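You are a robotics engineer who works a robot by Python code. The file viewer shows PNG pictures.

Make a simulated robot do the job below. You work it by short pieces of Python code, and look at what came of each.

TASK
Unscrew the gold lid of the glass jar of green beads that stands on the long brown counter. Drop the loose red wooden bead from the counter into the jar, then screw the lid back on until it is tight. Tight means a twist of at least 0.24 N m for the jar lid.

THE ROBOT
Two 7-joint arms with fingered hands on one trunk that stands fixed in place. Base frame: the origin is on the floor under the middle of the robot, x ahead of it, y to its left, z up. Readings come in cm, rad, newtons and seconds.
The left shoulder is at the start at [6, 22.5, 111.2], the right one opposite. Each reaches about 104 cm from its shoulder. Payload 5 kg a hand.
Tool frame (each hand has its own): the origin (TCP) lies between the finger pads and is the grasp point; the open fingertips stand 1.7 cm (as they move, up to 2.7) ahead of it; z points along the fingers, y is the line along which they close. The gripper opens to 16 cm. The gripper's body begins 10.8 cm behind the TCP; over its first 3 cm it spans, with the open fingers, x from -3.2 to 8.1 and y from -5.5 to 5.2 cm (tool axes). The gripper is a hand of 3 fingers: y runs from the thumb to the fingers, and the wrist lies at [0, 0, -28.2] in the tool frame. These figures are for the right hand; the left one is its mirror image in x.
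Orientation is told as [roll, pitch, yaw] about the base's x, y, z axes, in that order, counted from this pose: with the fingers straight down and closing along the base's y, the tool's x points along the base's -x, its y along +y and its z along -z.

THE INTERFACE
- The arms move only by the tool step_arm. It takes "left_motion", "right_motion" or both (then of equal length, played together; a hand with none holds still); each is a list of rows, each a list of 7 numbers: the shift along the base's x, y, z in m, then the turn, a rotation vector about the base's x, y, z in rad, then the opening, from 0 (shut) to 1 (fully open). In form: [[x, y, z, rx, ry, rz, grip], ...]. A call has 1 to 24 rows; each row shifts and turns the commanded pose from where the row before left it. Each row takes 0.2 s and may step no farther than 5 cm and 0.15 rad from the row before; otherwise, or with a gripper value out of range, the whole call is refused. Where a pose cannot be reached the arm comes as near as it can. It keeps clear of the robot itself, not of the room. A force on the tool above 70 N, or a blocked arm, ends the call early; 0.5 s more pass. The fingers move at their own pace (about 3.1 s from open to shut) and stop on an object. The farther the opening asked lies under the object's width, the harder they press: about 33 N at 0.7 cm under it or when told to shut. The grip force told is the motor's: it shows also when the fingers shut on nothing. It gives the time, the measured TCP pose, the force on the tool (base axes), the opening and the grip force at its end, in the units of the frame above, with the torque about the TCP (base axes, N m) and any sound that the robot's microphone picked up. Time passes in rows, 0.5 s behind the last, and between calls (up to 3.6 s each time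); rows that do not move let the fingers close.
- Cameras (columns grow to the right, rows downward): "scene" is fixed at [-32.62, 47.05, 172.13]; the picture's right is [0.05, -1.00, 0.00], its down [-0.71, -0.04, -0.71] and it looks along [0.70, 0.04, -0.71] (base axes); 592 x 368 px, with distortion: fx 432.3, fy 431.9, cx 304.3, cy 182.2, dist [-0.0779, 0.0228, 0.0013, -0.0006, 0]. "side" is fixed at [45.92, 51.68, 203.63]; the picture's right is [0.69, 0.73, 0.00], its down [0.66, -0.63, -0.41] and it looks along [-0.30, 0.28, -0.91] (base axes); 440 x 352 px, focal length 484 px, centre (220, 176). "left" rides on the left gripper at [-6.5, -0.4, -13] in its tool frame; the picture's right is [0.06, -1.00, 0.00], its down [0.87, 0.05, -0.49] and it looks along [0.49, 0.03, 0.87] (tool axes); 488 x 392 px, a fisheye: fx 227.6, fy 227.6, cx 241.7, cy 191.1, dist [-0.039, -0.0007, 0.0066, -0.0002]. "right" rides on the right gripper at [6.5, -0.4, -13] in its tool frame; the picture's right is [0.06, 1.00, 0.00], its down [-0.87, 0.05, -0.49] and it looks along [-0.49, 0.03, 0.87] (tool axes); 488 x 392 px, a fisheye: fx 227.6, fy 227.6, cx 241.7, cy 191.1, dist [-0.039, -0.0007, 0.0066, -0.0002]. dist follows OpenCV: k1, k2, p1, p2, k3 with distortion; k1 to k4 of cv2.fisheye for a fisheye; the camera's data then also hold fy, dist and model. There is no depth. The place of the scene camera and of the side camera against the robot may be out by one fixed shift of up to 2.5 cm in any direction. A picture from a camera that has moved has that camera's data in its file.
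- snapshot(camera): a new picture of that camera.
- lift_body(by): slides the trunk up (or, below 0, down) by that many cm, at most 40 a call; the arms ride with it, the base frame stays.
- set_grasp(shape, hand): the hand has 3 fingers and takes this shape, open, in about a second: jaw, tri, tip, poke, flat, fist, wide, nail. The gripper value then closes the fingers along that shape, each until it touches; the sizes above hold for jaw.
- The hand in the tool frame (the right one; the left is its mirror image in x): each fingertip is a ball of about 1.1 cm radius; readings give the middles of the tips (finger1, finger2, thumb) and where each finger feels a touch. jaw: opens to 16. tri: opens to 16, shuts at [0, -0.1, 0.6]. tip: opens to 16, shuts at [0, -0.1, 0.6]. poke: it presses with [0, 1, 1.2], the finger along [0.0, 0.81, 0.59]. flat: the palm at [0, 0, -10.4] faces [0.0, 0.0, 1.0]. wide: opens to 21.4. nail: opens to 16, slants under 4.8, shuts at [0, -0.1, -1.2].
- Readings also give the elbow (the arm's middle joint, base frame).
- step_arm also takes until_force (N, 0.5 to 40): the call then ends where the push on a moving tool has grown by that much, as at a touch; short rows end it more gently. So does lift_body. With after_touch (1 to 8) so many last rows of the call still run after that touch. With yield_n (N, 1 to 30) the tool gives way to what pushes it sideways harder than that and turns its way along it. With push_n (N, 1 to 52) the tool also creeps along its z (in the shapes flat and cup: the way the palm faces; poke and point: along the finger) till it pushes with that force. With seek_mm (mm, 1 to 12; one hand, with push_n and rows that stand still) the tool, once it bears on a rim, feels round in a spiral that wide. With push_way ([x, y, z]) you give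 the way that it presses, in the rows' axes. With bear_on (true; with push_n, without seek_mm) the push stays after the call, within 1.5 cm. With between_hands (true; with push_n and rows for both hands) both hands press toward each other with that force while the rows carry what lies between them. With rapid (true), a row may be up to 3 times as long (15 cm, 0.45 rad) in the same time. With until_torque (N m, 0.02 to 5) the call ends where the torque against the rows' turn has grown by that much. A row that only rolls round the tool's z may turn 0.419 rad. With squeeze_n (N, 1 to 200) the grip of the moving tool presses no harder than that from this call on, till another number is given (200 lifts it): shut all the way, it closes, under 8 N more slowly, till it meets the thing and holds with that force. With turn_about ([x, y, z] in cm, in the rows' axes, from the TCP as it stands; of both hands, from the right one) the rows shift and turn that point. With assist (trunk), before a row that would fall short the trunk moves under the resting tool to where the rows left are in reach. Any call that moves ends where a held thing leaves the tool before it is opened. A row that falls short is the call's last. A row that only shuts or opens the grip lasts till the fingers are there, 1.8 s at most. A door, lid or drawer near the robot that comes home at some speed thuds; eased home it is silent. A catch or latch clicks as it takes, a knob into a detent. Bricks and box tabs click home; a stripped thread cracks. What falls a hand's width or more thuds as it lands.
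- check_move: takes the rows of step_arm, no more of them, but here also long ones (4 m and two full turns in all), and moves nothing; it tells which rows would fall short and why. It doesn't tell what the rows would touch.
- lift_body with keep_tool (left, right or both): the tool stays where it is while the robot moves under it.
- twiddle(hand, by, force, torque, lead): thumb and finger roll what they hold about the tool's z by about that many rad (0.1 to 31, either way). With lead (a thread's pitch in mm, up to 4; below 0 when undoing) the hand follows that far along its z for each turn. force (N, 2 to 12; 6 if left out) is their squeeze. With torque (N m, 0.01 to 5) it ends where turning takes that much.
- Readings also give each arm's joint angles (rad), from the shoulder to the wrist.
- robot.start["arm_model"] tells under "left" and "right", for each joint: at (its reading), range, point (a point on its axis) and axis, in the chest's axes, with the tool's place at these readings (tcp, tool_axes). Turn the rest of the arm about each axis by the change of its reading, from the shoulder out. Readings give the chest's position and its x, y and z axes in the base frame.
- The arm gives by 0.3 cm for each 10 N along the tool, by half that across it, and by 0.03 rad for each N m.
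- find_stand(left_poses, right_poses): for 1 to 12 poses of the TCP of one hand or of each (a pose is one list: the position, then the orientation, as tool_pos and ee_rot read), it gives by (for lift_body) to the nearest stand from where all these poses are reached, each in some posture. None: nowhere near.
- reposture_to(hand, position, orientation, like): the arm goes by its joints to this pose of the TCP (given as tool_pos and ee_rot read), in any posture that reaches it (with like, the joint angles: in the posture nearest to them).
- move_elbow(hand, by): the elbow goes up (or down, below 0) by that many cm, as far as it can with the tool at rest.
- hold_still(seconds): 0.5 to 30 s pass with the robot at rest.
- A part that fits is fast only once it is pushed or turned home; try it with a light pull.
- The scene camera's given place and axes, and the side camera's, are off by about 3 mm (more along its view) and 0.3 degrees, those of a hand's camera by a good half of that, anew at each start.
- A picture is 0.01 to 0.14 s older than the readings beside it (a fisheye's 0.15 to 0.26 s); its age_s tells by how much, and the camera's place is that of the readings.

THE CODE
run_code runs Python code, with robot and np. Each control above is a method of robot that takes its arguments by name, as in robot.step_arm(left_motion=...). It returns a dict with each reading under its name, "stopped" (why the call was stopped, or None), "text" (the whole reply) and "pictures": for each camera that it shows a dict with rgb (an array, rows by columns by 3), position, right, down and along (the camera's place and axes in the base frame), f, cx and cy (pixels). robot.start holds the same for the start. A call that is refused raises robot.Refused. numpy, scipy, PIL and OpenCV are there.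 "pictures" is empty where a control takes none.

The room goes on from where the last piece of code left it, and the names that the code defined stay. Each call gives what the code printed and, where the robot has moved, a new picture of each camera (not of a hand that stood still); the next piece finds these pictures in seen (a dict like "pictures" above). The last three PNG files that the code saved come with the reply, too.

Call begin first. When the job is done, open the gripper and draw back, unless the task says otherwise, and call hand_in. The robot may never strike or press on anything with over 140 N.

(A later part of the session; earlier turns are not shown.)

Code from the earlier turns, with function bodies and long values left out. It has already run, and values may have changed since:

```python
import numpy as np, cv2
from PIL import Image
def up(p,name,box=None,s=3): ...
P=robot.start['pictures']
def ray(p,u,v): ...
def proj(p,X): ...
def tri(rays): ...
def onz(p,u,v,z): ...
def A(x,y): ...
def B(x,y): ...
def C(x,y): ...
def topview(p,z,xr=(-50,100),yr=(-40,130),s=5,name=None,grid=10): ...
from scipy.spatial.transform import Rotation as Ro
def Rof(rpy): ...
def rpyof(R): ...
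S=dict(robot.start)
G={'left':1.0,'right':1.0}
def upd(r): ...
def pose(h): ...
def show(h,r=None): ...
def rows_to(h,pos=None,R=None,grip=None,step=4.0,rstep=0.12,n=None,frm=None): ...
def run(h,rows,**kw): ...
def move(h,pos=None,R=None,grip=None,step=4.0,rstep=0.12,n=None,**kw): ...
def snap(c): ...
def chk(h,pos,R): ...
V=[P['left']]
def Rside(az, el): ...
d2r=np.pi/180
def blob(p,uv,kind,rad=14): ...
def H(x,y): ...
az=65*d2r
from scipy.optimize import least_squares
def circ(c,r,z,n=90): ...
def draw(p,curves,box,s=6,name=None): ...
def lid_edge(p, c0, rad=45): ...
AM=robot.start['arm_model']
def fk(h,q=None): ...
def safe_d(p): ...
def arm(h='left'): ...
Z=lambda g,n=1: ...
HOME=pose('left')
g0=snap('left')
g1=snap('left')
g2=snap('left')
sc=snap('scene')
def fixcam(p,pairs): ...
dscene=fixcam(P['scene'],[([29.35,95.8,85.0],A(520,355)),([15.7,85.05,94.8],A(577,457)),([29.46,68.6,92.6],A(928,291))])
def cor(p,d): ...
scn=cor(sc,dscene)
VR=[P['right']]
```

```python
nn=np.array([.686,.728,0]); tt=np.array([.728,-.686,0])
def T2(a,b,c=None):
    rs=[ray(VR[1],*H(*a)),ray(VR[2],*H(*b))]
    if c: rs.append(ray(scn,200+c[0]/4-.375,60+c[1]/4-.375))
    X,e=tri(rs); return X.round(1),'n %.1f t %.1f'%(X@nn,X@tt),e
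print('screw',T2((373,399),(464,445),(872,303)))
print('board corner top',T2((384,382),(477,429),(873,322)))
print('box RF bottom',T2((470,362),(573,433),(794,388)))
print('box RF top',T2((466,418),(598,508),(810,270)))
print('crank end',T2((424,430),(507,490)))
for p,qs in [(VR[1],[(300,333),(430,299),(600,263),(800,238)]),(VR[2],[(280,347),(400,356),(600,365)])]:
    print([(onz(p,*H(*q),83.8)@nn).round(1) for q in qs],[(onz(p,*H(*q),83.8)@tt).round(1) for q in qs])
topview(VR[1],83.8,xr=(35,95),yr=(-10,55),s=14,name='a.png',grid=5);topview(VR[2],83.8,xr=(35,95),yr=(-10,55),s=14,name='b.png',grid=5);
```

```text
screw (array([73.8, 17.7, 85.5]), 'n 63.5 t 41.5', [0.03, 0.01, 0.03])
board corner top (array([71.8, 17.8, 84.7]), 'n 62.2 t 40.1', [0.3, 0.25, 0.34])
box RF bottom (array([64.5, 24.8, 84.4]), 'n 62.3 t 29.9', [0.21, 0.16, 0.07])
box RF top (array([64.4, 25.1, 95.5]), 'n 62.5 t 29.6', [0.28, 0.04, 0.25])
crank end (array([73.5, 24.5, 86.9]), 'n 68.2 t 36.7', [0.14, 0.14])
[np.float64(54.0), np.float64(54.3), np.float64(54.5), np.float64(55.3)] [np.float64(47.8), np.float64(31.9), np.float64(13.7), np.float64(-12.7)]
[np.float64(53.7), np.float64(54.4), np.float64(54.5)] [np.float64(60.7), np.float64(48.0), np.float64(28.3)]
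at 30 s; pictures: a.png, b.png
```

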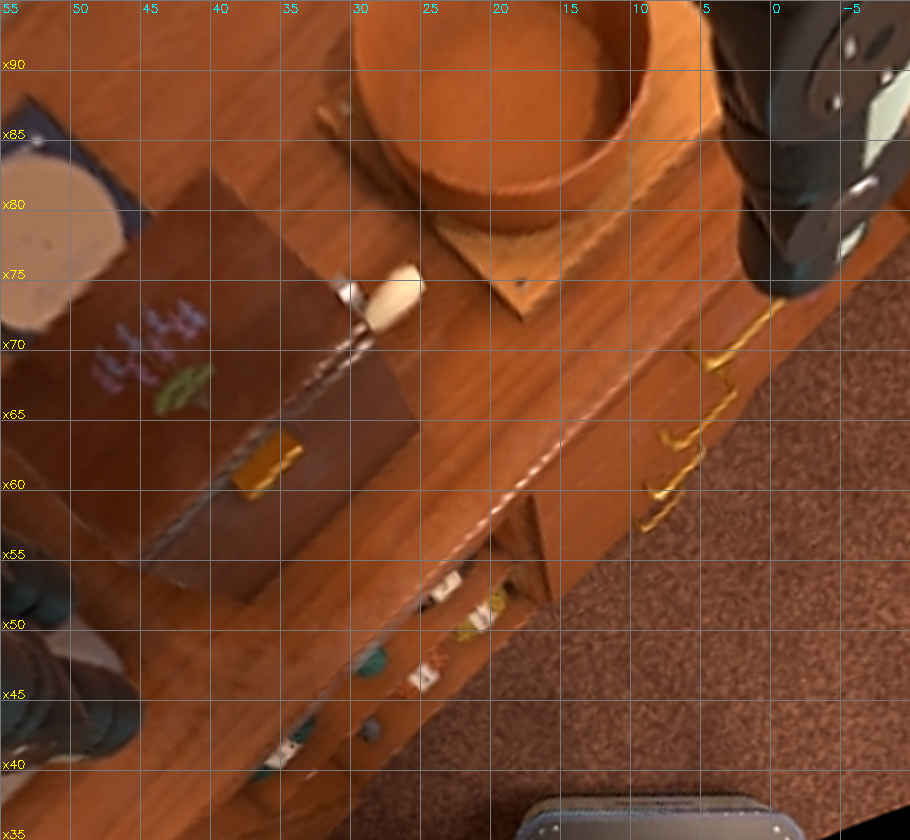

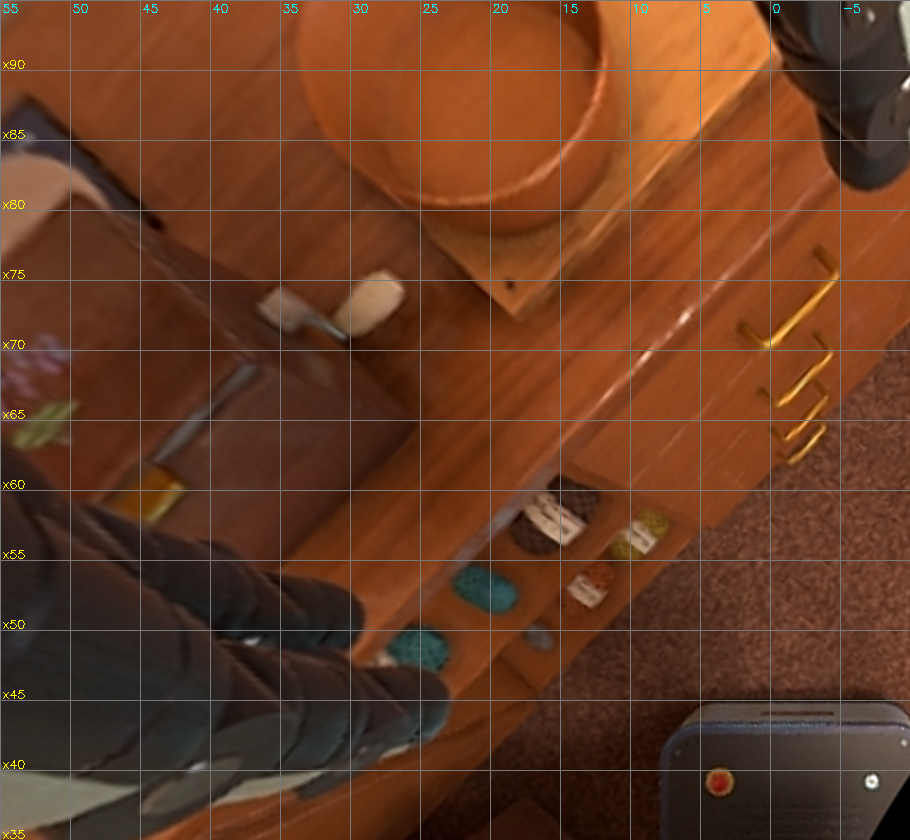

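```python
print(HOME[0])
r=move('left',HOME[0]+[0,0,0.0],HOME[1],step=0.25,until_force=5)
r=run('left',Z(0.3,4),squeeze_n=6); show('left'); print(S['left_mean force'])
g3=snap('left')
Image.fromarray(np.hstack([g0['rgb'][:290,100:390],g3['rgb'][:290,100:390]])).resize((1160,580),Image.LANCZOS).save('a.png')
```

```text
[15.56 84.71 87.55]
left t 32.1 pos [15.53, 84.8, 87.99] rot [0.011, -1.396, 1.122] F [0.3, 0.5, -0.7] T [-0.02, 0.06, 0.01] w 6.95 gf 32.9 stop stopped in row 9 (left hand): the force on the tool changed by as much as was asked; the commanded pose now lies on the row's line, as far along as the tool got
left t 33.3 pos [15.52, 84.82, 87.99] rot [0.012, -1.395, 1.119] F [-1.2, 0.4, -2.1] T [-0.01, 0.08, -0.02] w 7.15 gf 6.8 stop None
[-0.18, 0.31, -1.35]
at 33 s; pictures: scene, left, side, a.png
```

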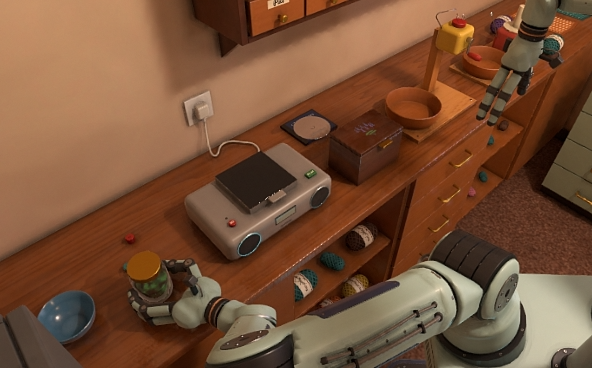

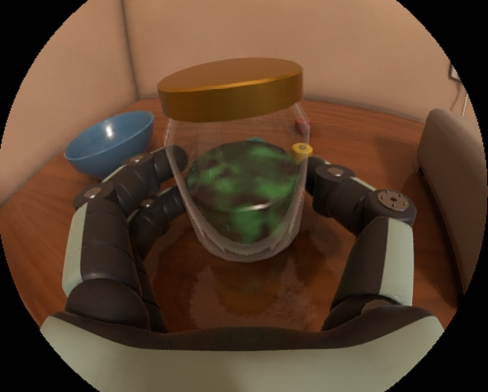

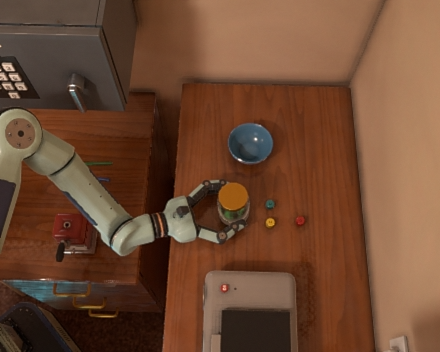

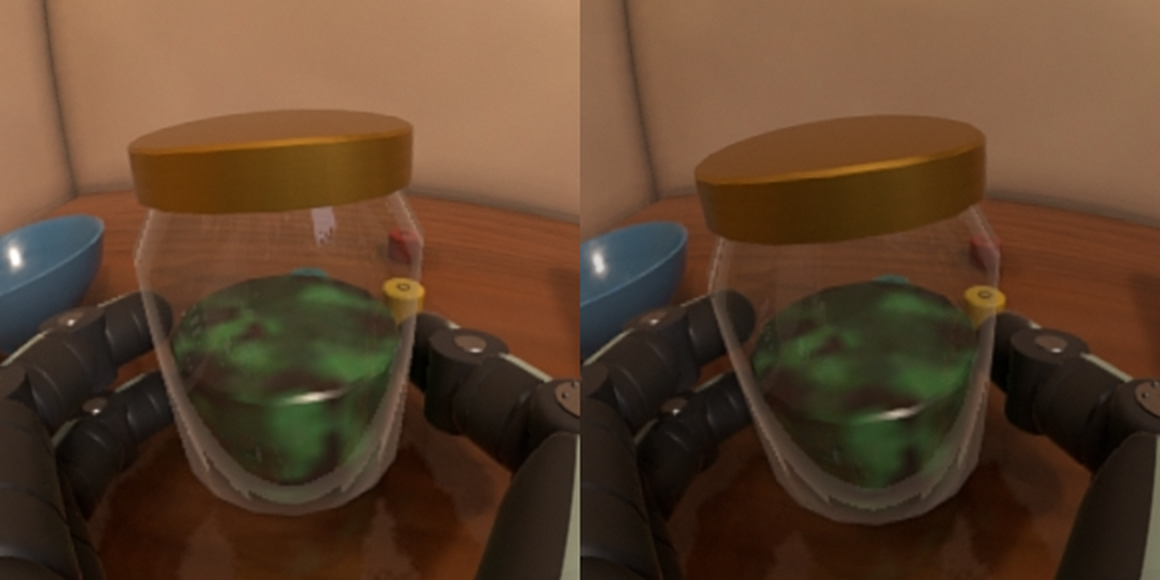

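```python
r=run('left',[[0,0,-0.001,0,0,0,0.3]]*4+Z(0.3,3),squeeze_n=4); show('left'); print(S['left_mean force'])
g3=snap('left')
r=run('left',Z(0.46,2)+Z(0.48,2)+Z(0.52,2)+Z(0.6,1)+Z(0.8,1)); show('left')
g4=snap('left')
Image.fromarray(np.hstack([g0['rgb'][:290,100:390],g3['rgb'][:290,100:390],g4['rgb'][:290,100:390]])).resize((1305,435),Image.LANCZOS).save('a.png')
```

```text
left t 34.9 pos [15.54, 84.78, 87.73] rot [0.051, -1.398, 1.079] F [1.0, 1.8, 3.4] T [0.15, 0.22, -0.05] w 7.3 gf 4.3 stop None
[1.24, 1.17, 3.99]
left t 39.3 pos [15.57, 84.77, 87.9] rot [0.073, -1.396, 1.052] F [-0.2, 0.0, -0.9] T [0.0, -0.02, -0.01] w 12.64 gf 0.1 stop None
at 39 s; pictures: scene, left, side, a.png
```

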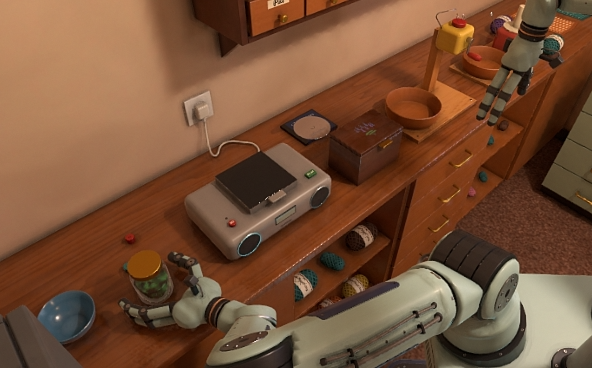

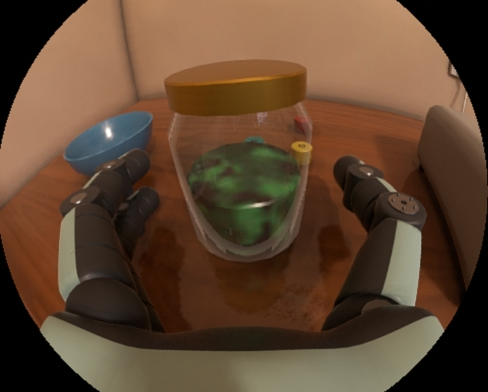

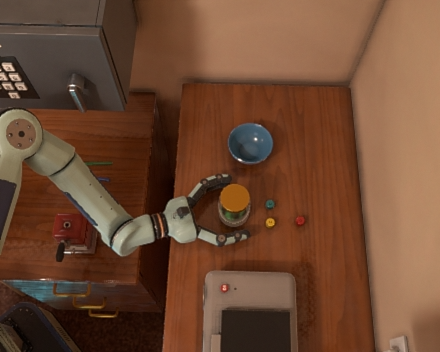

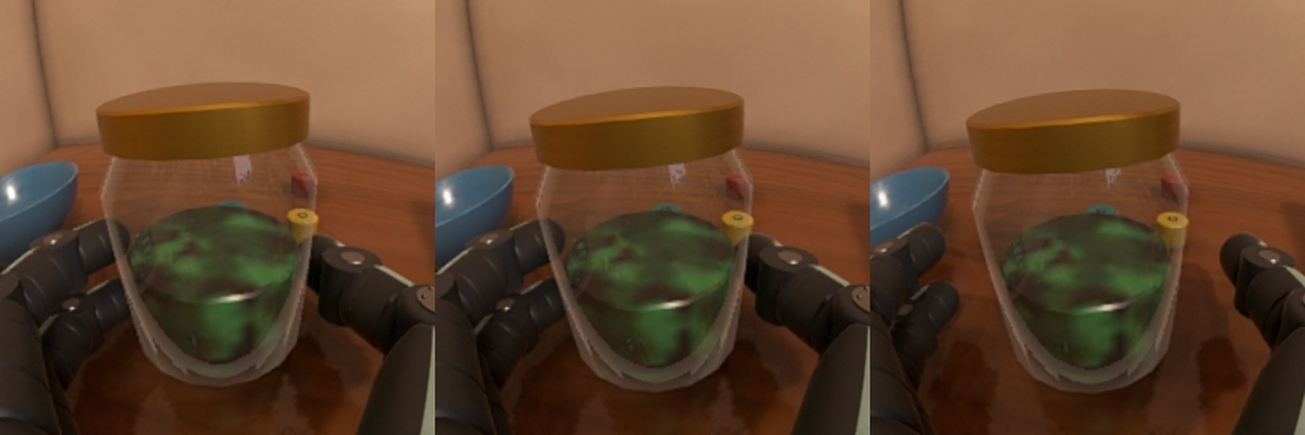

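```python
r=move('left',[15.2,84,100],Rside(az,20*d2r),step=1.5,rstep=0.05); arm()
r=move('left',[15.7,85,104],Rside(az,55*d2r),step=1.5,rstep=0.08); arm()
r=move('left',[15.7,85,104],Rside(az,90*d2r),step=1.5,rstep=0.08); arm()
print(r['text'])
p=snap('left'); V.append(p)
draw(p,[circ((15.7,85.05),3.57,94.8,60),circ((15.7,85.05),3.57,93.4,60)],(140,100,350,300),4,'a.png');
```

```text
left t 41.6 pos [15.19, 83.83, 99.55] rot [-0.036, -1.226, 1.181] F [0.4, 0.2, -0.4] T [-0.02, -0.03, 0.01] w 12.65 gf 0.1 stop None
  q [-0.527, -0.494, -1.957, 2.327, -0.11, -0.965, 1.47] elbow [-9.64, 46.69, 139.11] safe_d 23.3 chest [0.02, -0.04, 111.18]
left t 43.8 pos [15.51, 85.03, 104.15] rot [-0.007, -0.61, 1.139] F [-0.6, -0.4, 0.3] T [0.0, 0.06, 0.03] w 12.65 gf 0.1 stop None
  q [-0.295, -0.269, -1.58, 1.89, -0.541, 0.38, 1.494] elbow [-3.03, 42.03, 145.46] safe_d 31.3 chest [0.04, -0.08, 111.24]
left t 45.9 pos [15.77, 85.14, 103.86] rot [0.004, 0.002, 1.132] F [0.7, 0.3, -1.1] T [0.02, 0.03, -0.01] w 12.65 gf 0.0 stop None
  q [-1.154, -0.487, -2.138, 1.204, -1.056, 1.609, 1.159] elbow [0.64, 53.22, 136.7] safe_d 26.3 chest [0.04, -0.06, 111.24]
time: 45.9
left_tool_pos: [15.77, 85.14, 103.86]
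left_ee_rot: [0.004, 0.002, 1.132]
left_ft_force: [0.7, 0.3, -1.1]
left_torque: [0.02, 0.03, -0.01]
left_gripper_width: 12.65
left_finger_force: 0.0
left_shape: jaw
left_fingertips: [[-1.53, 7.48, 0.64], [1.49, 7.5, 0.66], [0.04, -7.49, 0.57]]
left_joint angles: [-1.154, -0.487, -2.138, 1.204, -1.056, 1.609, 1.159]
left_elbow: [0.64, 53.22, 136.7]
right_tool_pos: [58.08, 1.92, 110.01]
right_ee_rot: [0.006, -0.001, 0.798]
right_ft_force: [0.4, 0.4, 0.3]
right_torque: [0.0, -0.03, 0.02]
right_gripper_width: 16.01
right_finger_force: 0.0
right_shape: jaw
right_fingertips: [[1.51, 8.93, 0.58], [-1.43, 9.03, 0.6], [0.05, -9.21, 0.52]]
right_joint angles: [-0.421, 0.672, 0.211, 1.37, -0.899, 1.6, -2.1]
right_elbow: [31.19, -21.04, 142.33]
left joints allow a turn about the tool's z of: [4.189, -1.92]
trunk travel left (down, up): [-50.0, 9.0]
chest position: [0.04, -0.06, 111.24]
chest axes: [[1.0, 0.0, -0.0002], [0.0, 1.0, -0.0001], [0.0002, 0.0001, 1.0]]
at 46 s; pictures: scene, left, side, a.png
```

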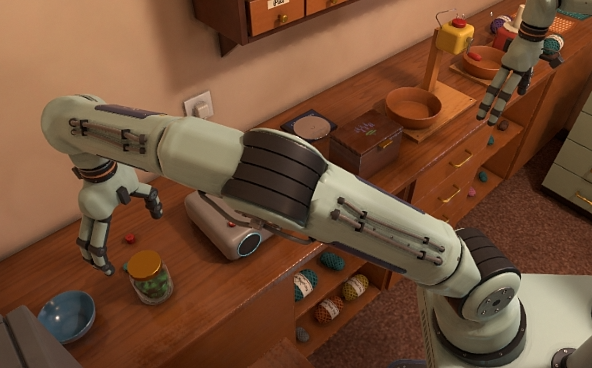

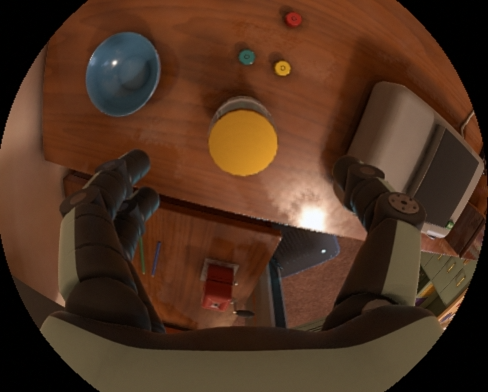

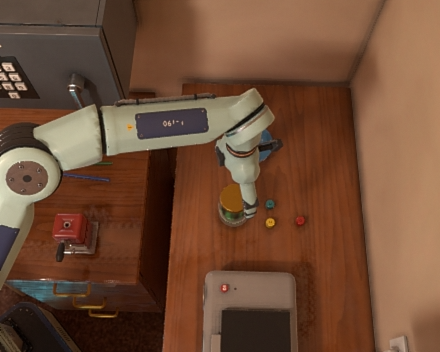

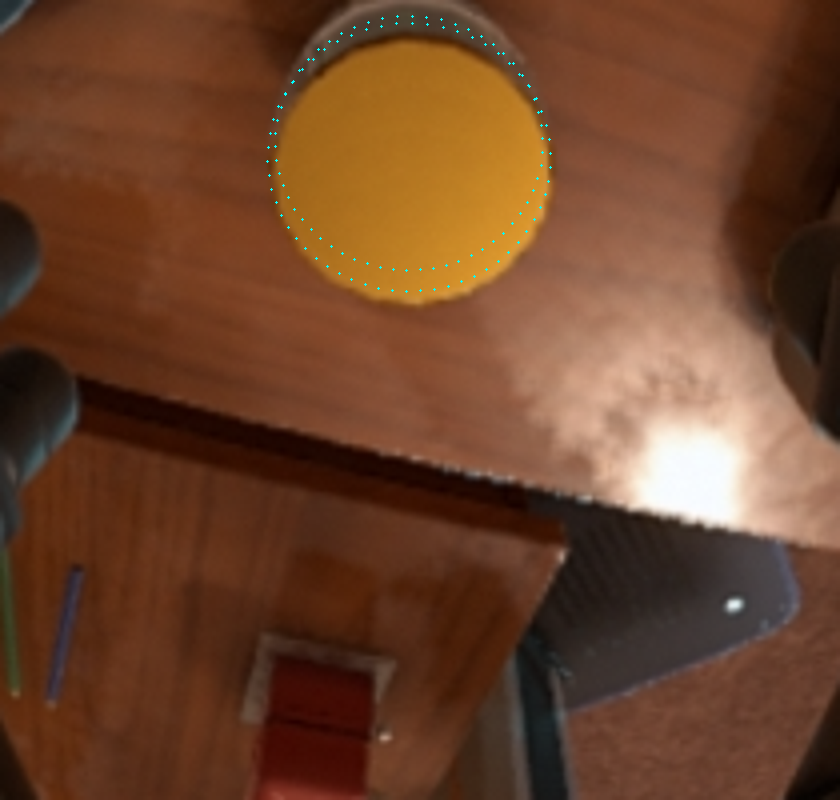

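```python
rr=robot.snapshot(camera='left'); print(rr.keys(), rr['text'][:300])
p=rr['pictures']['left']; print(p['position'],V[-1]['position'],p['along'],V[-1]['along'])
V[-1]=p
def outline(p,c0,kind='lid',rad=60):
    c,m=blob(p,c0,kind,rad)
    cs,_=cv2.findContours(m.astype(np.uint8),cv2.RETR_EXTERNAL,cv2.CHAIN_APPROX_NONE)
    return cs[0][:,0,:].astype(float)
ims=[]
for i,p in enumerate(V):
    row=[]
    for k,g in {'red':[29.35,95.8,84.8],'yel':[24.34,89.8,84.8],'teal':[20.9,93,84.8]}.items():
        c=proj(p,g)[0]; b=(int(c[0]-15),int(c[1]-15),int(c[0]+15),int(c[1]+15))
        row.append(draw(p,[circ(g,1.05,85.7,20),circ(g,1.05,83.8,20)],b,5))
    ims.append(np.vstack(row))
Image.fromarray(np.hstack(ims)).save('a.png')
```

```text
dict_keys(['stopped', 'text', 'taken', 'pictures']) taken
[ 18.9   90.8  116.81] [ 18.9   90.8  116.81] [-0.2388 -0.4304 -0.8704] [-0.2388 -0.4304 -0.8704]
at 46 s; pictures: a.png
```

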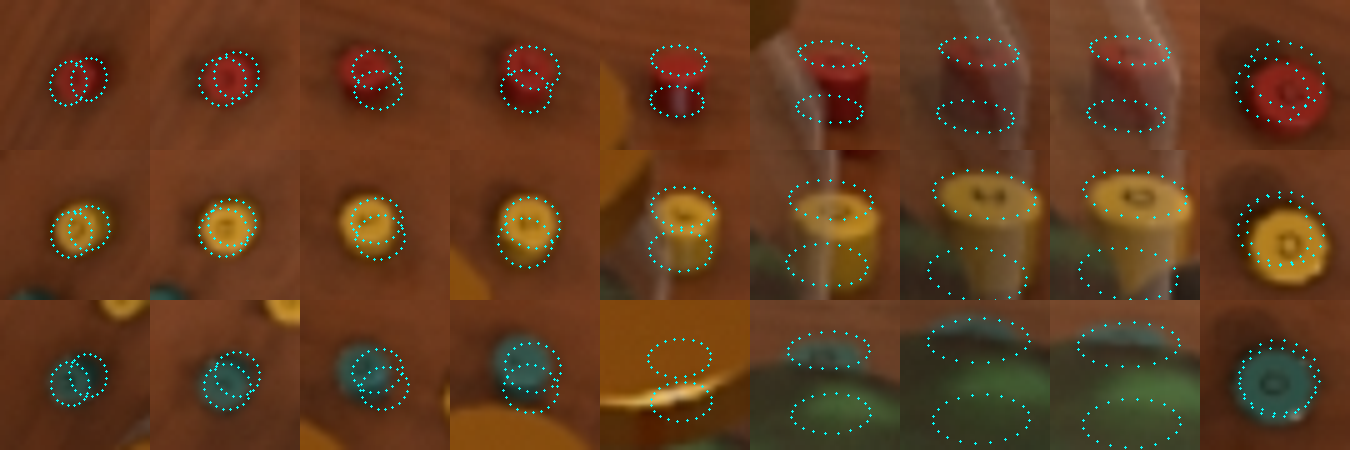

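```python
def ik(h,pos,R,q0,w=0.3):
    q0=np.array(q0,float); rg=np.array(AM[h]['range'])
    def f(q):
        pts,Rq=fk(h,q)
        return np.r_[pts[-1]-pos,30*Ro.from_matrix(Rq@R.T).as_rotvec(),w*(q-q0)]
    s=least_squares(f,np.clip(q0,rg[:,0]+.01,rg[:,1]-.01),bounds=(rg[:,0],rg[:,1])); return s.x,np.abs(s.fun[:6]).max()
WS=58.0*nn/np.dot(nn,nn)+38.3*tt/np.dot(tt,tt); print(WS)
qn=[0.97,0.3,-0.19,0.9,-0.74,1.98,-2.4]
for yaw in [-2.2,-2.6]:
    q,e=ik('left',np.array([15.7,85,112]),Rof([0,0,yaw]),qn); print(yaw,q.round(2),e)
qa=np.array(S['left_joint angles'])
for s in np.linspace(0,1,6):
    pts,_=fk('left',qa+(q-qa)*s); print(pts[3].round(0),round(safe_d(pts[3])),pts[5].round(0),pts[-1].round(0))
for yaw in [-3.6,-4.0]:
    q2,e=ik('left',WS+[0,0,94.5],Rof([0,0,yaw]),[-0.3,0.5,-0.2,1.2,-0.7,1.7,-2.4]); print(yaw,q2.round(2),e,fk('left',q2)[0].round(0)[[3,5]])
def RsideR(az,el):
    a=np.array([np.cos(az)*np.cos(el),np.sin(az)*np.cos(el),-np.sin(el)])
    x=np.array([np.cos(az)*np.sin(el),np.sin(az)*np.sin(el),np.cos(el)])
    return np.stack([x,np.cross(a,x),a],1)
azr=46.7*d2r
for q0 in [[-0.4,0.67,0.2,1.37,-0.9,1.6,-2.1],[0,0.67,0.2,1.37,-0.9,-1,1.0],[0.3,1,0.2,1.37,0,-1,1.0]]:
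    q3,e=ik('right',WS+[0,0,87.6],RsideR(azr,2*d2r),q0); print(q3.round(2),e,fk('right',q3)[0].round(0)[[3,5]])
```

```text
[67.63117392 15.94095425  0.        ]
-2.2 [ 1.23  0.32 -0.22  1.03 -0.52  1.75 -2.6 ] 0.0018905958729636414
-2.6 [ 1.27  0.32 -0.16  1.03 -0.54  1.75 -2.98] 0.002454284797335588
[  1.  53. 137.] 26 [ 16.  85. 132.] [ 16.  85. 104.]
[ -2.  46. 143.] 29 [  8.  80. 146.] [ 10.  85. 119.]
[  1.  41. 147.] 35 [ 10.  74. 155.] [ 11.  83. 129.]
[  7.  40. 148.] 40 [ 16.  73. 156.] [ 15.  82. 130.]
[ 11.  44. 145.] 41 [ 20.  78. 150.] [ 18.  83. 123.]
[ 10.  50. 141.] 36 [ 16.  85. 140.] [ 16.  85. 112.]
-3.6 [-0.27  0.8  -0.18  1.39 -0.59  1.21 -2.08] 0.004084936877563222 [[ 36.  24. 138.]
 [ 68.  16. 123.]]
-4.0 [-0.22  0.79 -0.09  1.39 -0.66  1.22 -2.44] 0.002739524245858687 [[ 37.  25. 137.]
 [ 68.  16. 123.]]
[-0.17  1.28  0.05  1.87  2.13  1.5  -2.3 ] 0.01186562480058263 [[ 45. -19. 121.]
 [ 48.  -5.  89.]]
[ 0.19  1.37  0.45  1.87 -0.36 -1.2   1.25] 0.004241918013404666 [[ 46. -30. 114.]
 [ 48.  -5.  89.]]
[ 0.19  1.37  0.46  1.87 -0.36 -1.2   1.25] 0.001925138122147776 [[ 46. -30. 114.]
 [ 48.  -5.  89.]]
at 46 s; pictures: none, as the robot has not moved
```

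```python
RR=RsideR(azr,2*d2r)
r=move('right',[52,-10,114],None,step=3)
q3,e=ik('right',np.array([56,-6,104.]),RR,[0.19,1.37,0.45,1.87,-0.36,-1.2,1.25]); print(q3.round(2),e)
qa=np.array(S['right_joint angles'])
for s in np.linspace(0,1,6):
    pts,_=fk('right',qa+(q3-qa)*s); print(pts[3].round(0),pts[5].round(0),pts[-1].round(0))
chk('right',[56,-6,104],RR)
r=move('left',[15.7,85,112],None,step=3)
r=upd(robot.reposture_to(hand='left',position=[15.7,85,112],orientation=[0,0,-2.2],like=[1.23,0.32,-0.22,1.03,-0.52,1.75,-2.6])); show('left'); arm()
```

```text
right t 47.4 pos [51.92, -9.89, 114.04] rot [0.008, -0.003, 0.798] F [-0.6, -0.3, 0.2] T [0.03, 0.0, -0.04] w 16.01 gf 0.0 stop None
[ 0.59  0.67  0.45  2.5  -0.61 -1.23  1.52] 0.0029092774926740006
[ 23. -30. 147.] [ 52. -10. 142.] [ 52. -10. 114.]
[ 26. -32. 145.] [ 53. -14. 132.] [ 59. -11. 105.]
[ 28. -34. 143.] [ 52. -18. 123.] [ 62. -10.  98.]
[ 30. -38. 140.] [ 48. -22. 115.] [62. -7. 95.]
[ 30. -42. 137.] [ 43. -24. 109.] [60. -5. 97.]
[ 30. -46. 134.] [ 37. -26. 105.] [ 56.  -6. 104.]
every row is in reach
right fingertips at the last pose, as now bent (base frame): [[63.0, -11.8, 105.5], [62.9, -11.8, 102.5], [49.6, 0.6, 104.0]]
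left t 48.5 pos [15.63, 84.95, 112.33] rot [0.002, 0.0, 1.132] F [0.6, 0.1, 0.5] T [0.0, -0.05, -0.02] w 12.65 gf 0.0 stop None
left t 57.4 pos [15.72, 85.1, 112.0] rot [0.0, 0.001, -2.2] F [0.1, -0.4, 1.5] T [-0.01, -0.01, -0.03] w 12.65 gf 0.1 stop None
  q [1.203, 0.321, -0.267, 1.035, -0.494, 1.74, -2.604] elbow [10.5, 49.79, 140.64] safe_d 35.9 chest [0.03, -0.05, 111.18]
at 57 s; pictures: scene, right, left, side
```

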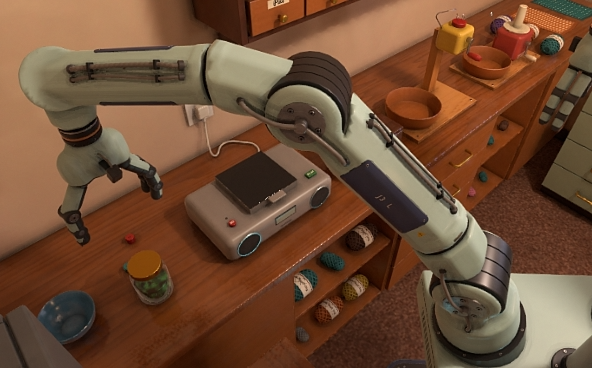

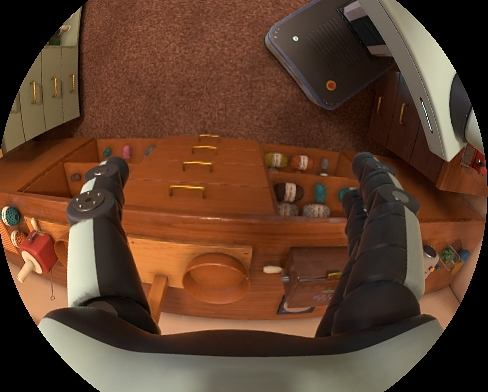

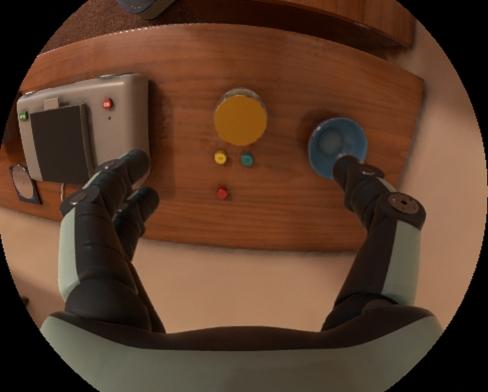

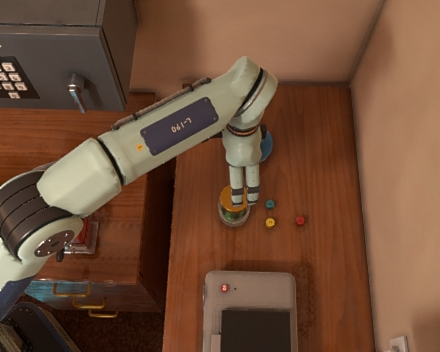

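```python
r=move('right',[57,-4,102],RR,step=2,rstep=0.08); print(S['right_joint angles'],S['right_elbow'])
RL=Rof([0,0,-2.2])
r=move('left',[15.6,84.9,102],RL,step=2.5)
p=snap('left'); V.append(p)
draw(p,[circ((15.7,85.05),3.55,94.8,60),circ((15.7,85.05),3.55,93.4,60)],(140,60,350,260),4,'a.png');
r=run('left',Z(0.15,2),squeeze_n=20)
r=move('left',[15.6,84.9,98],RL,step=1.5)
r=move('left',[15.6,84.9,95.8],RL,step=0.1,until_force=2.0)
r=upd(robot.hold_still(seconds=0.6)); show('left'); print(S['left_mean force'],S['left_fingertips'],S.get('left_touch') if 'left_touch' in r else None)
```

```text
right t 66.1 pos [57.14, -3.98, 102.05] rot [0.108, 1.531, -2.22] F [0.1, 0.5, -0.4] T [-0.01, 0.02, -0.04] w 16.01 gf 0.0 stop None
[0.318, 0.7, 0.19, 2.461, 1.826, 1.405, -2.309] [33.67, -39.85, 135.28]
left t 67.6 pos [15.67, 84.71, 102.03] rot [0.0, -0.001, -2.2] F [-0.3, -0.1, 0.5] T [-0.04, -0.03, -0.02] w 12.65 gf 0.0 stop None
left t 71.5 pos [15.54, 85.03, 97.78] rot [0.0, -0.001, -2.2] F [-0.1, 0.6, 0.8] T [0.02, -0.02, -0.01] w 2.43 gf 0.1 stop None
left t 74.5 pos [15.51, 84.84, 96.88] rot [0.0, -0.001, -2.2] F [-0.2, -0.1, 0.3] T [0.05, 0.02, -0.02] w 2.46 gf 0.0 stop stopped in row 13 (left hand): the force on the tool changed by as much as was asked; the commanded pose now lies on the row's line, as far along as the tool got
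left t 75.2 pos [15.5, 84.85, 96.93] rot [-0.001, -0.001, -2.2] F [-0.2, -0.8, 2.0] T [0.02, 0.04, 0.01] w 2.26 gf 0.0 stop None
[-0.28, -0.18, 1.77] [[-1.5, 2.15, 0.65], [1.48, 2.27, 0.54], [0.04, -2.51, 0.53]] [None, None, [-0.05, -2.67, 1.94]]
at 75 s; pictures: scene, right, left, side, a.png
```

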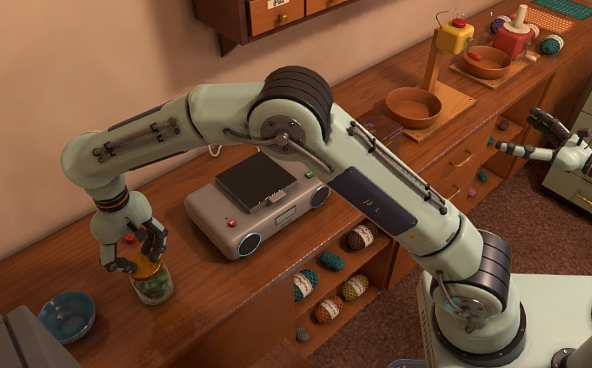

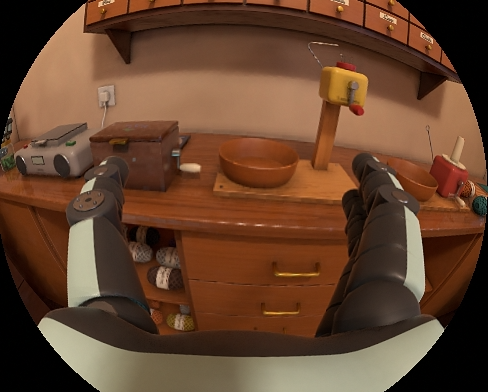

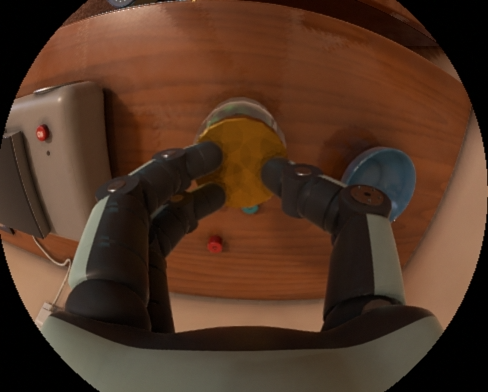

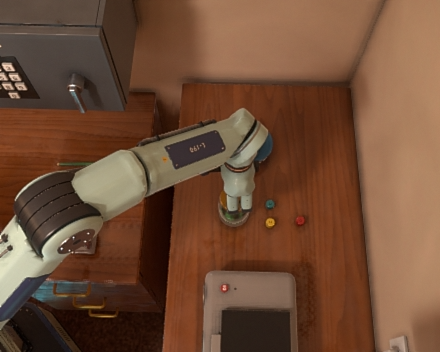

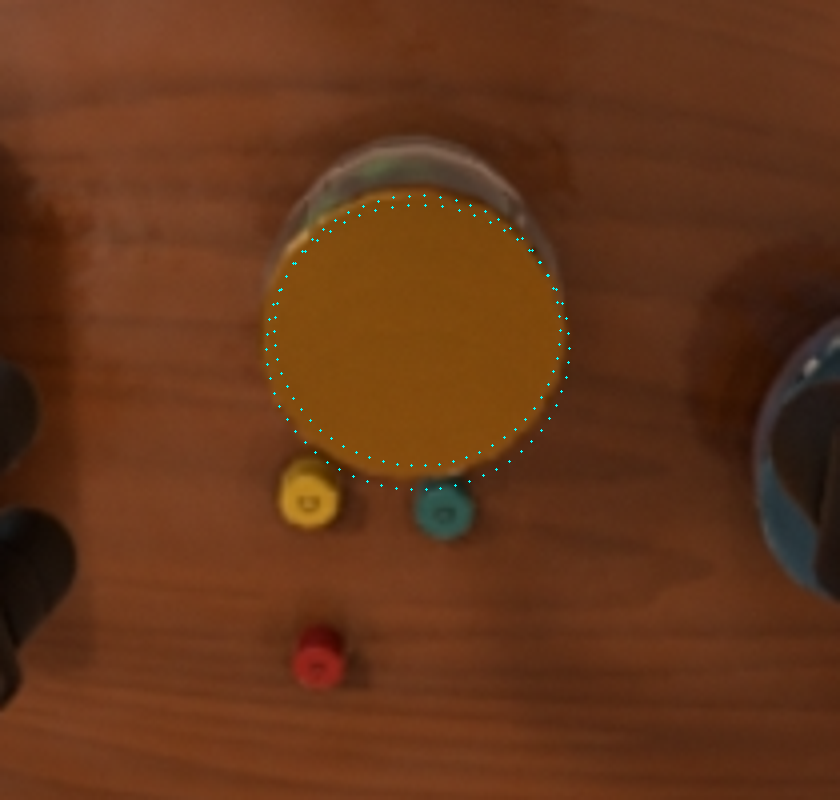

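```python
def settle(h,pos,R,tol=0.08,it=3):
    for i in range(it):
        p0,Rc=pose(h)
        if np.linalg.norm(p0-pos)<tol and np.linalg.norm(Ro.from_matrix(R@Rc.T).as_rotvec())<0.006: break
        run(h,rows_to(h,pos,R,n=1)+Z(G[h],1))
    show(h)
def hs(h,t=0.8):
    r=upd(robot.hold_still(seconds=t)); 
    for k in (['left','right'] if h=='both' else [h]):
        show(k); print('   meanF',S[k+'_mean force'],'tips',S[k+'_fingertips'],'touch',r.get(k+'_touch'))
    return r
L0=np.array([15.52,84.76,95.1])
r=move('left',[15.5,84.8,98.2],RL,step=1)
r=run('left',Z(0.6,1))
tg=np.array([L0[0],L0[1],94.95])-0.15*RL[:,1]
r=move('left',tg,RL,step=0.7,until_force=4)
settle('left',tg,RL)
p=snap('left'); V.append(p)
a=draw(p,[circ(L0,3.55,95.1,60)],(110,70,380,290),3)
r=run('left',Z(0.3,4),squeeze_n=6); hs('left')
p=snap('left'); V.append(p)
b=draw(p,[circ(L0,3.55,95.1,60)],(110,70,380,290),3)
Image.fromarray(np.hstack([a,b])).save('a.png')
```

```text
left t 75.9 pos [15.55, 84.9, 98.19] rot [0.0, -0.001, -2.2] F [0.9, -0.1, 0.9] T [0.01, -0.02, 0.01] w 2.3 gf 0.1 stop None
left t 79.2 pos [15.46, 84.73, 94.97] rot [0.0, -0.001, -2.2] F [0.0, 0.2, 0.5] T [0.01, -0.01, -0.03] w 9.48 gf 0.0 stop None
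left t 80.9 pos [15.27, 84.8, 94.94] rot [0.0, -0.001, -2.2] F [0.2, 0.4, -0.2] T [-0.02, -0.02, 0.02] w 9.48 gf 0.2 stop None
left t 83.8 pos [15.34, 84.75, 95.06] rot [-0.001, -0.001, -2.2] F [0.4, -0.9, -0.6] T [0.02, 0.02, 0.03] w 6.29 gf 5.6 stop None
   meanF [-0.01, -0.28, 0.39] tips [[-1.5, 4.23, 0.63], [1.5, 4.25, 0.59], [0.0, -4.3, 0.52]] touch [[-1.17, 3.4, 0.38], [1.25, 3.55, 0.41], [0.05, -3.32, 0.35]]
at 84 s; pictures: scene, left, side, a.png
```

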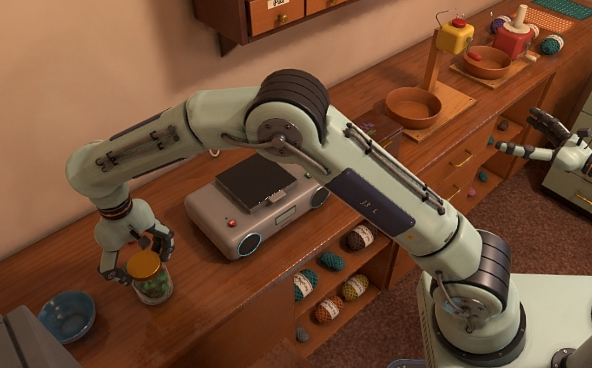

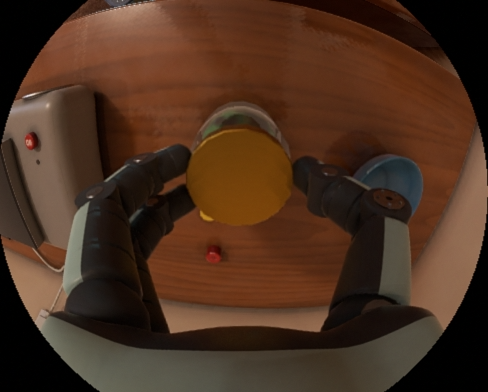

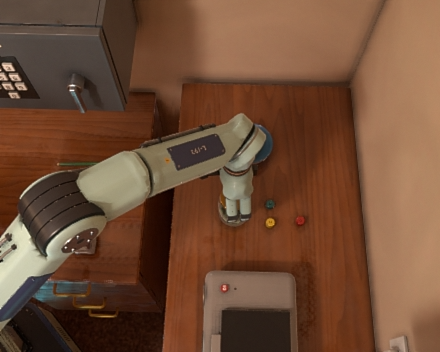

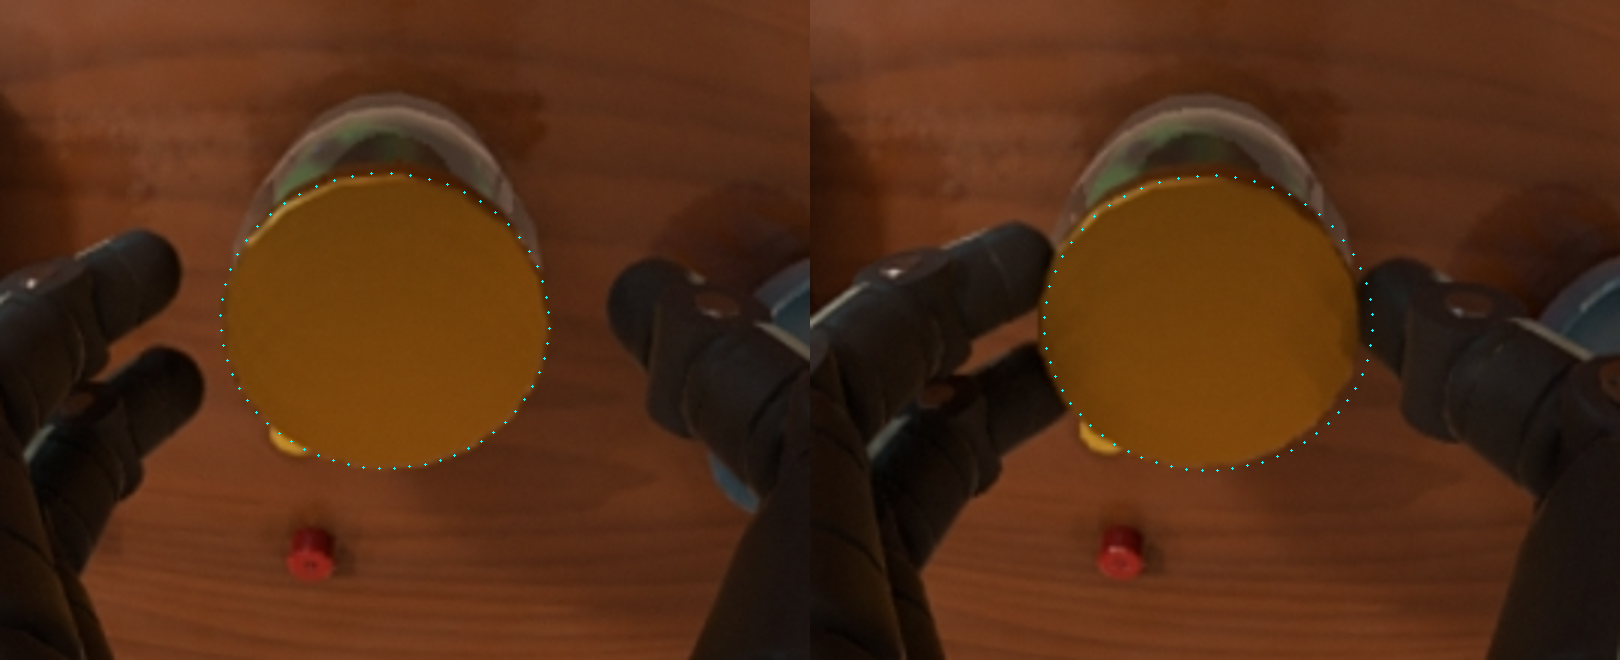

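```python
r=run('left',Z(0.3,4),squeeze_n=25); hs('left',0.5)
HOME2=pose('left'); h0=snap('left')
r=run('left',[[0,0,0.004,0,0,0,0.3]]*5+Z(0.3,2)); hs('left',1.0)
h1=snap('left')
r=hs('left',2.0)
h2=snap('left')
def side_by(ps,box,s,name='a.png'):
    ims=[np.array(Image.fromarray(p['rgb']).crop(box).resize((int((box[2]-box[0])*s),int((box[3]-box[1])*s)),Image.LANCZOS)) for p in ps]
    Image.fromarray(np.hstack(ims)).save(name)
side_by([h0,h1,h2],(160,80,330,250),3)
up(snap('scene'),'b.png',(90,200,220,320),6)
```

```text
left t 85.2 pos [15.34, 84.61, 95.07] rot [0.001, -0.003, -2.199] F [-0.8, -0.7, 0.4] T [-0.02, 0.01, 0.01] w 5.98 gf 24.9 stop None
   meanF [-0.2, -0.11, 0.19] tips [[-1.52, 4.0, 0.62], [1.52, 4.18, 0.61], [0.05, -4.01, 0.43]] touch [[-1.19, 3.28, 0.36], [1.35, 3.52, 0.46], [0.16, -3.34, -0.06]]
left t 87.7 pos [15.38, 84.74, 97.16] rot [0.001, -0.001, -2.199] F [0.0, -0.5, -3.0] T [0.0, 0.02, -0.01] w 5.97 gf 25.2 stop None
   meanF [-0.04, -0.01, -2.89] tips [[-1.52, 4.0, 0.62], [1.52, 4.18, 0.61], [0.05, -4.01, 0.43]] touch [[-1.23, 3.25, 0.37], [1.39, 3.53, 0.37], [0.16, -3.3, 0.13]]
left t 89.7 pos [15.38, 84.74, 97.16] rot [0.001, -0.001, -2.199] F [0.2, -0.1, -3.6] T [-0.02, 0.01, -0.02] w 5.97 gf 25.3 stop None
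   meanF [0.0, 0.19, -3.08] tips [[-1.52, 4.0, 0.62], [1.52, 4.18, 0.61], [0.05, -4.01, 0.43]] touch [[-1.16, 3.28, 0.43], [1.38, 3.45, 0.37], [0.24, -3.25, 0.11]]
at 90 s; pictures: scene, left, side, a.png, b.png
```

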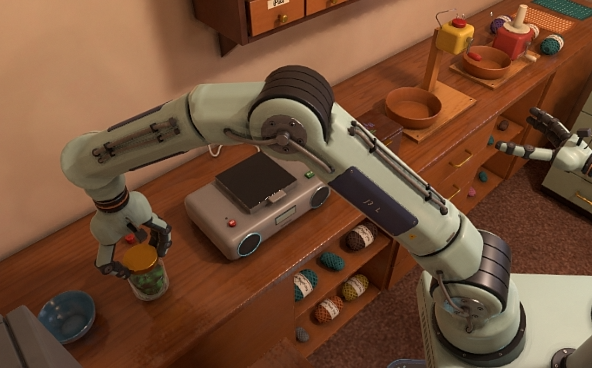

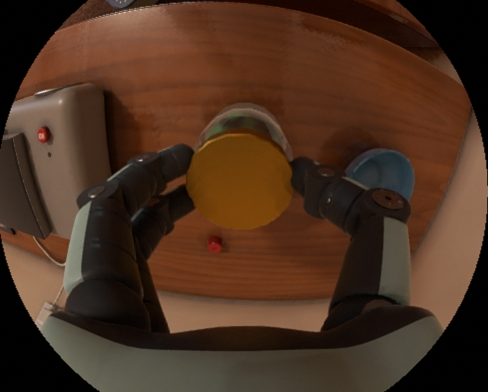

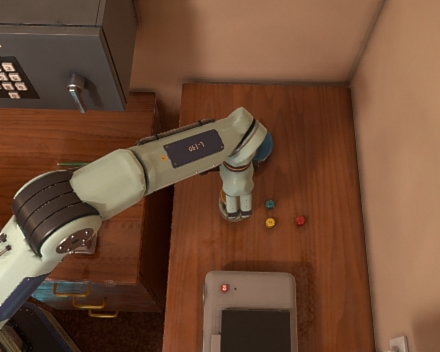

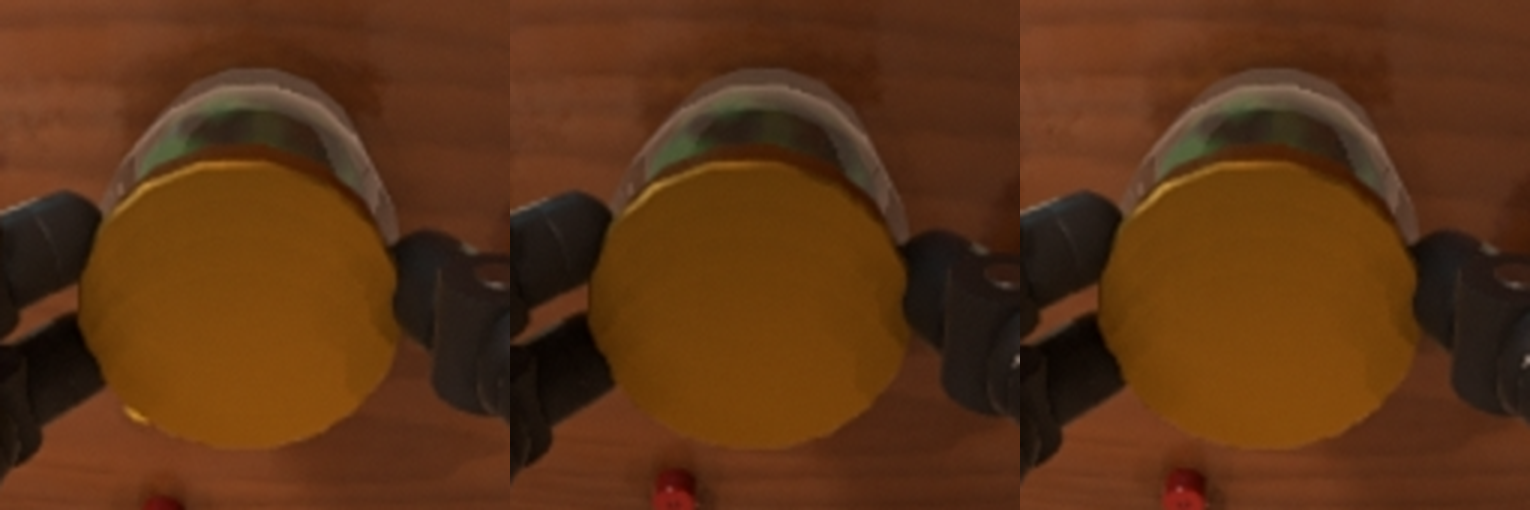

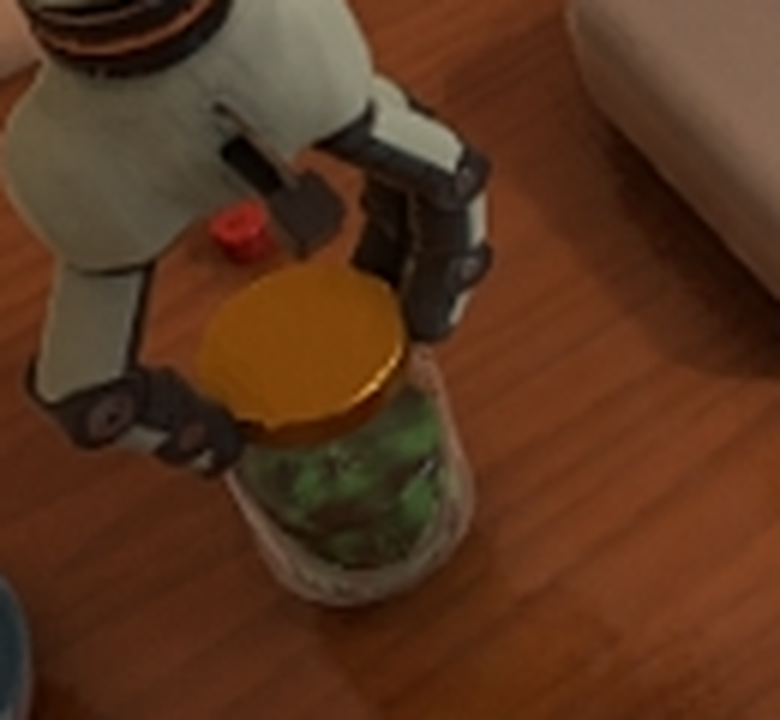

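```python
r=move('left',[15.4,84.7,113],RL,step=1.5); arm()
YW=-4.1
r=move('left',[41.5,52,113],Rof([0,0,(-2.2+YW)/2]),step=2.0); arm(); print(r.get('left_touch'))
if not r['stopped']:
    r=move('left',[WS[0],WS[1],113],Rof([0,0,YW]),step=2.0); arm()
r=hs('left')
h3=snap('left'); side_by([h0,h3],(120,40,370,290),3)
```

```text
left t 92.4 pos [15.13, 84.75, 112.99] rot [0.001, -0.001, -2.197] F [0.2, 0.1, -3.7] T [-0.03, 0.03, 0.0] w 5.98 gf 24.4 stop None
  q [1.208, 0.311, -0.269, 1.021, -0.51, 1.775, -2.627] elbow [10.86, 49.2, 140.76] safe_d 36.5 chest [0.06, 0.15, 111.25]
left t 97.3 pos [41.56, 52.08, 112.9] rot [-0.001, 0.002, 3.13] F [0.9, 0.0, -2.1] T [0.02, 0.01, -0.01] w 5.9 gf 25.3 stop None
  q [0.62, 0.005, 0.164, 1.731, -0.764, 1.497, -2.395] elbow [9.77, 38.11, 148.05] safe_d 43.3 chest [0.05, 0.13, 111.25]
[[-1.09, 3.33, 0.35], [1.35, 3.48, 0.41], [0.06, -3.26, 0.1]]
left t 102.5 pos [67.77, 15.91, 112.97] rot [0.004, -0.002, 2.185] F [0.7, 0.7, -3.2] T [0.0, -0.01, 0.03] w 5.91 gf 24.9 stop None
  q [-0.049, 0.719, 0.422, 1.065, -1.203, 1.897, -2.688] elbow [35.08, 29.25, 138.56] safe_d 67.8 chest [0.06, 0.13, 111.3]
left t 103.4 pos [67.79, 15.9, 112.99] rot [0.003, -0.001, 2.185] F [0.6, 0.8, -3.0] T [0.03, 0.02, -0.01] w 5.91 gf 25.1 stop None
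   meanF [-0.18, -0.33, -2.98] tips [[-1.43, 3.85, 0.56], [1.52, 4.18, 0.61], [0.05, -4.01, 0.43]] touch [[-1.12, 3.29, 0.41], [1.41, 3.41, 0.42], [0.11, -3.18, 0.2]]
at 103 s; pictures: scene, left, side, a.png
```

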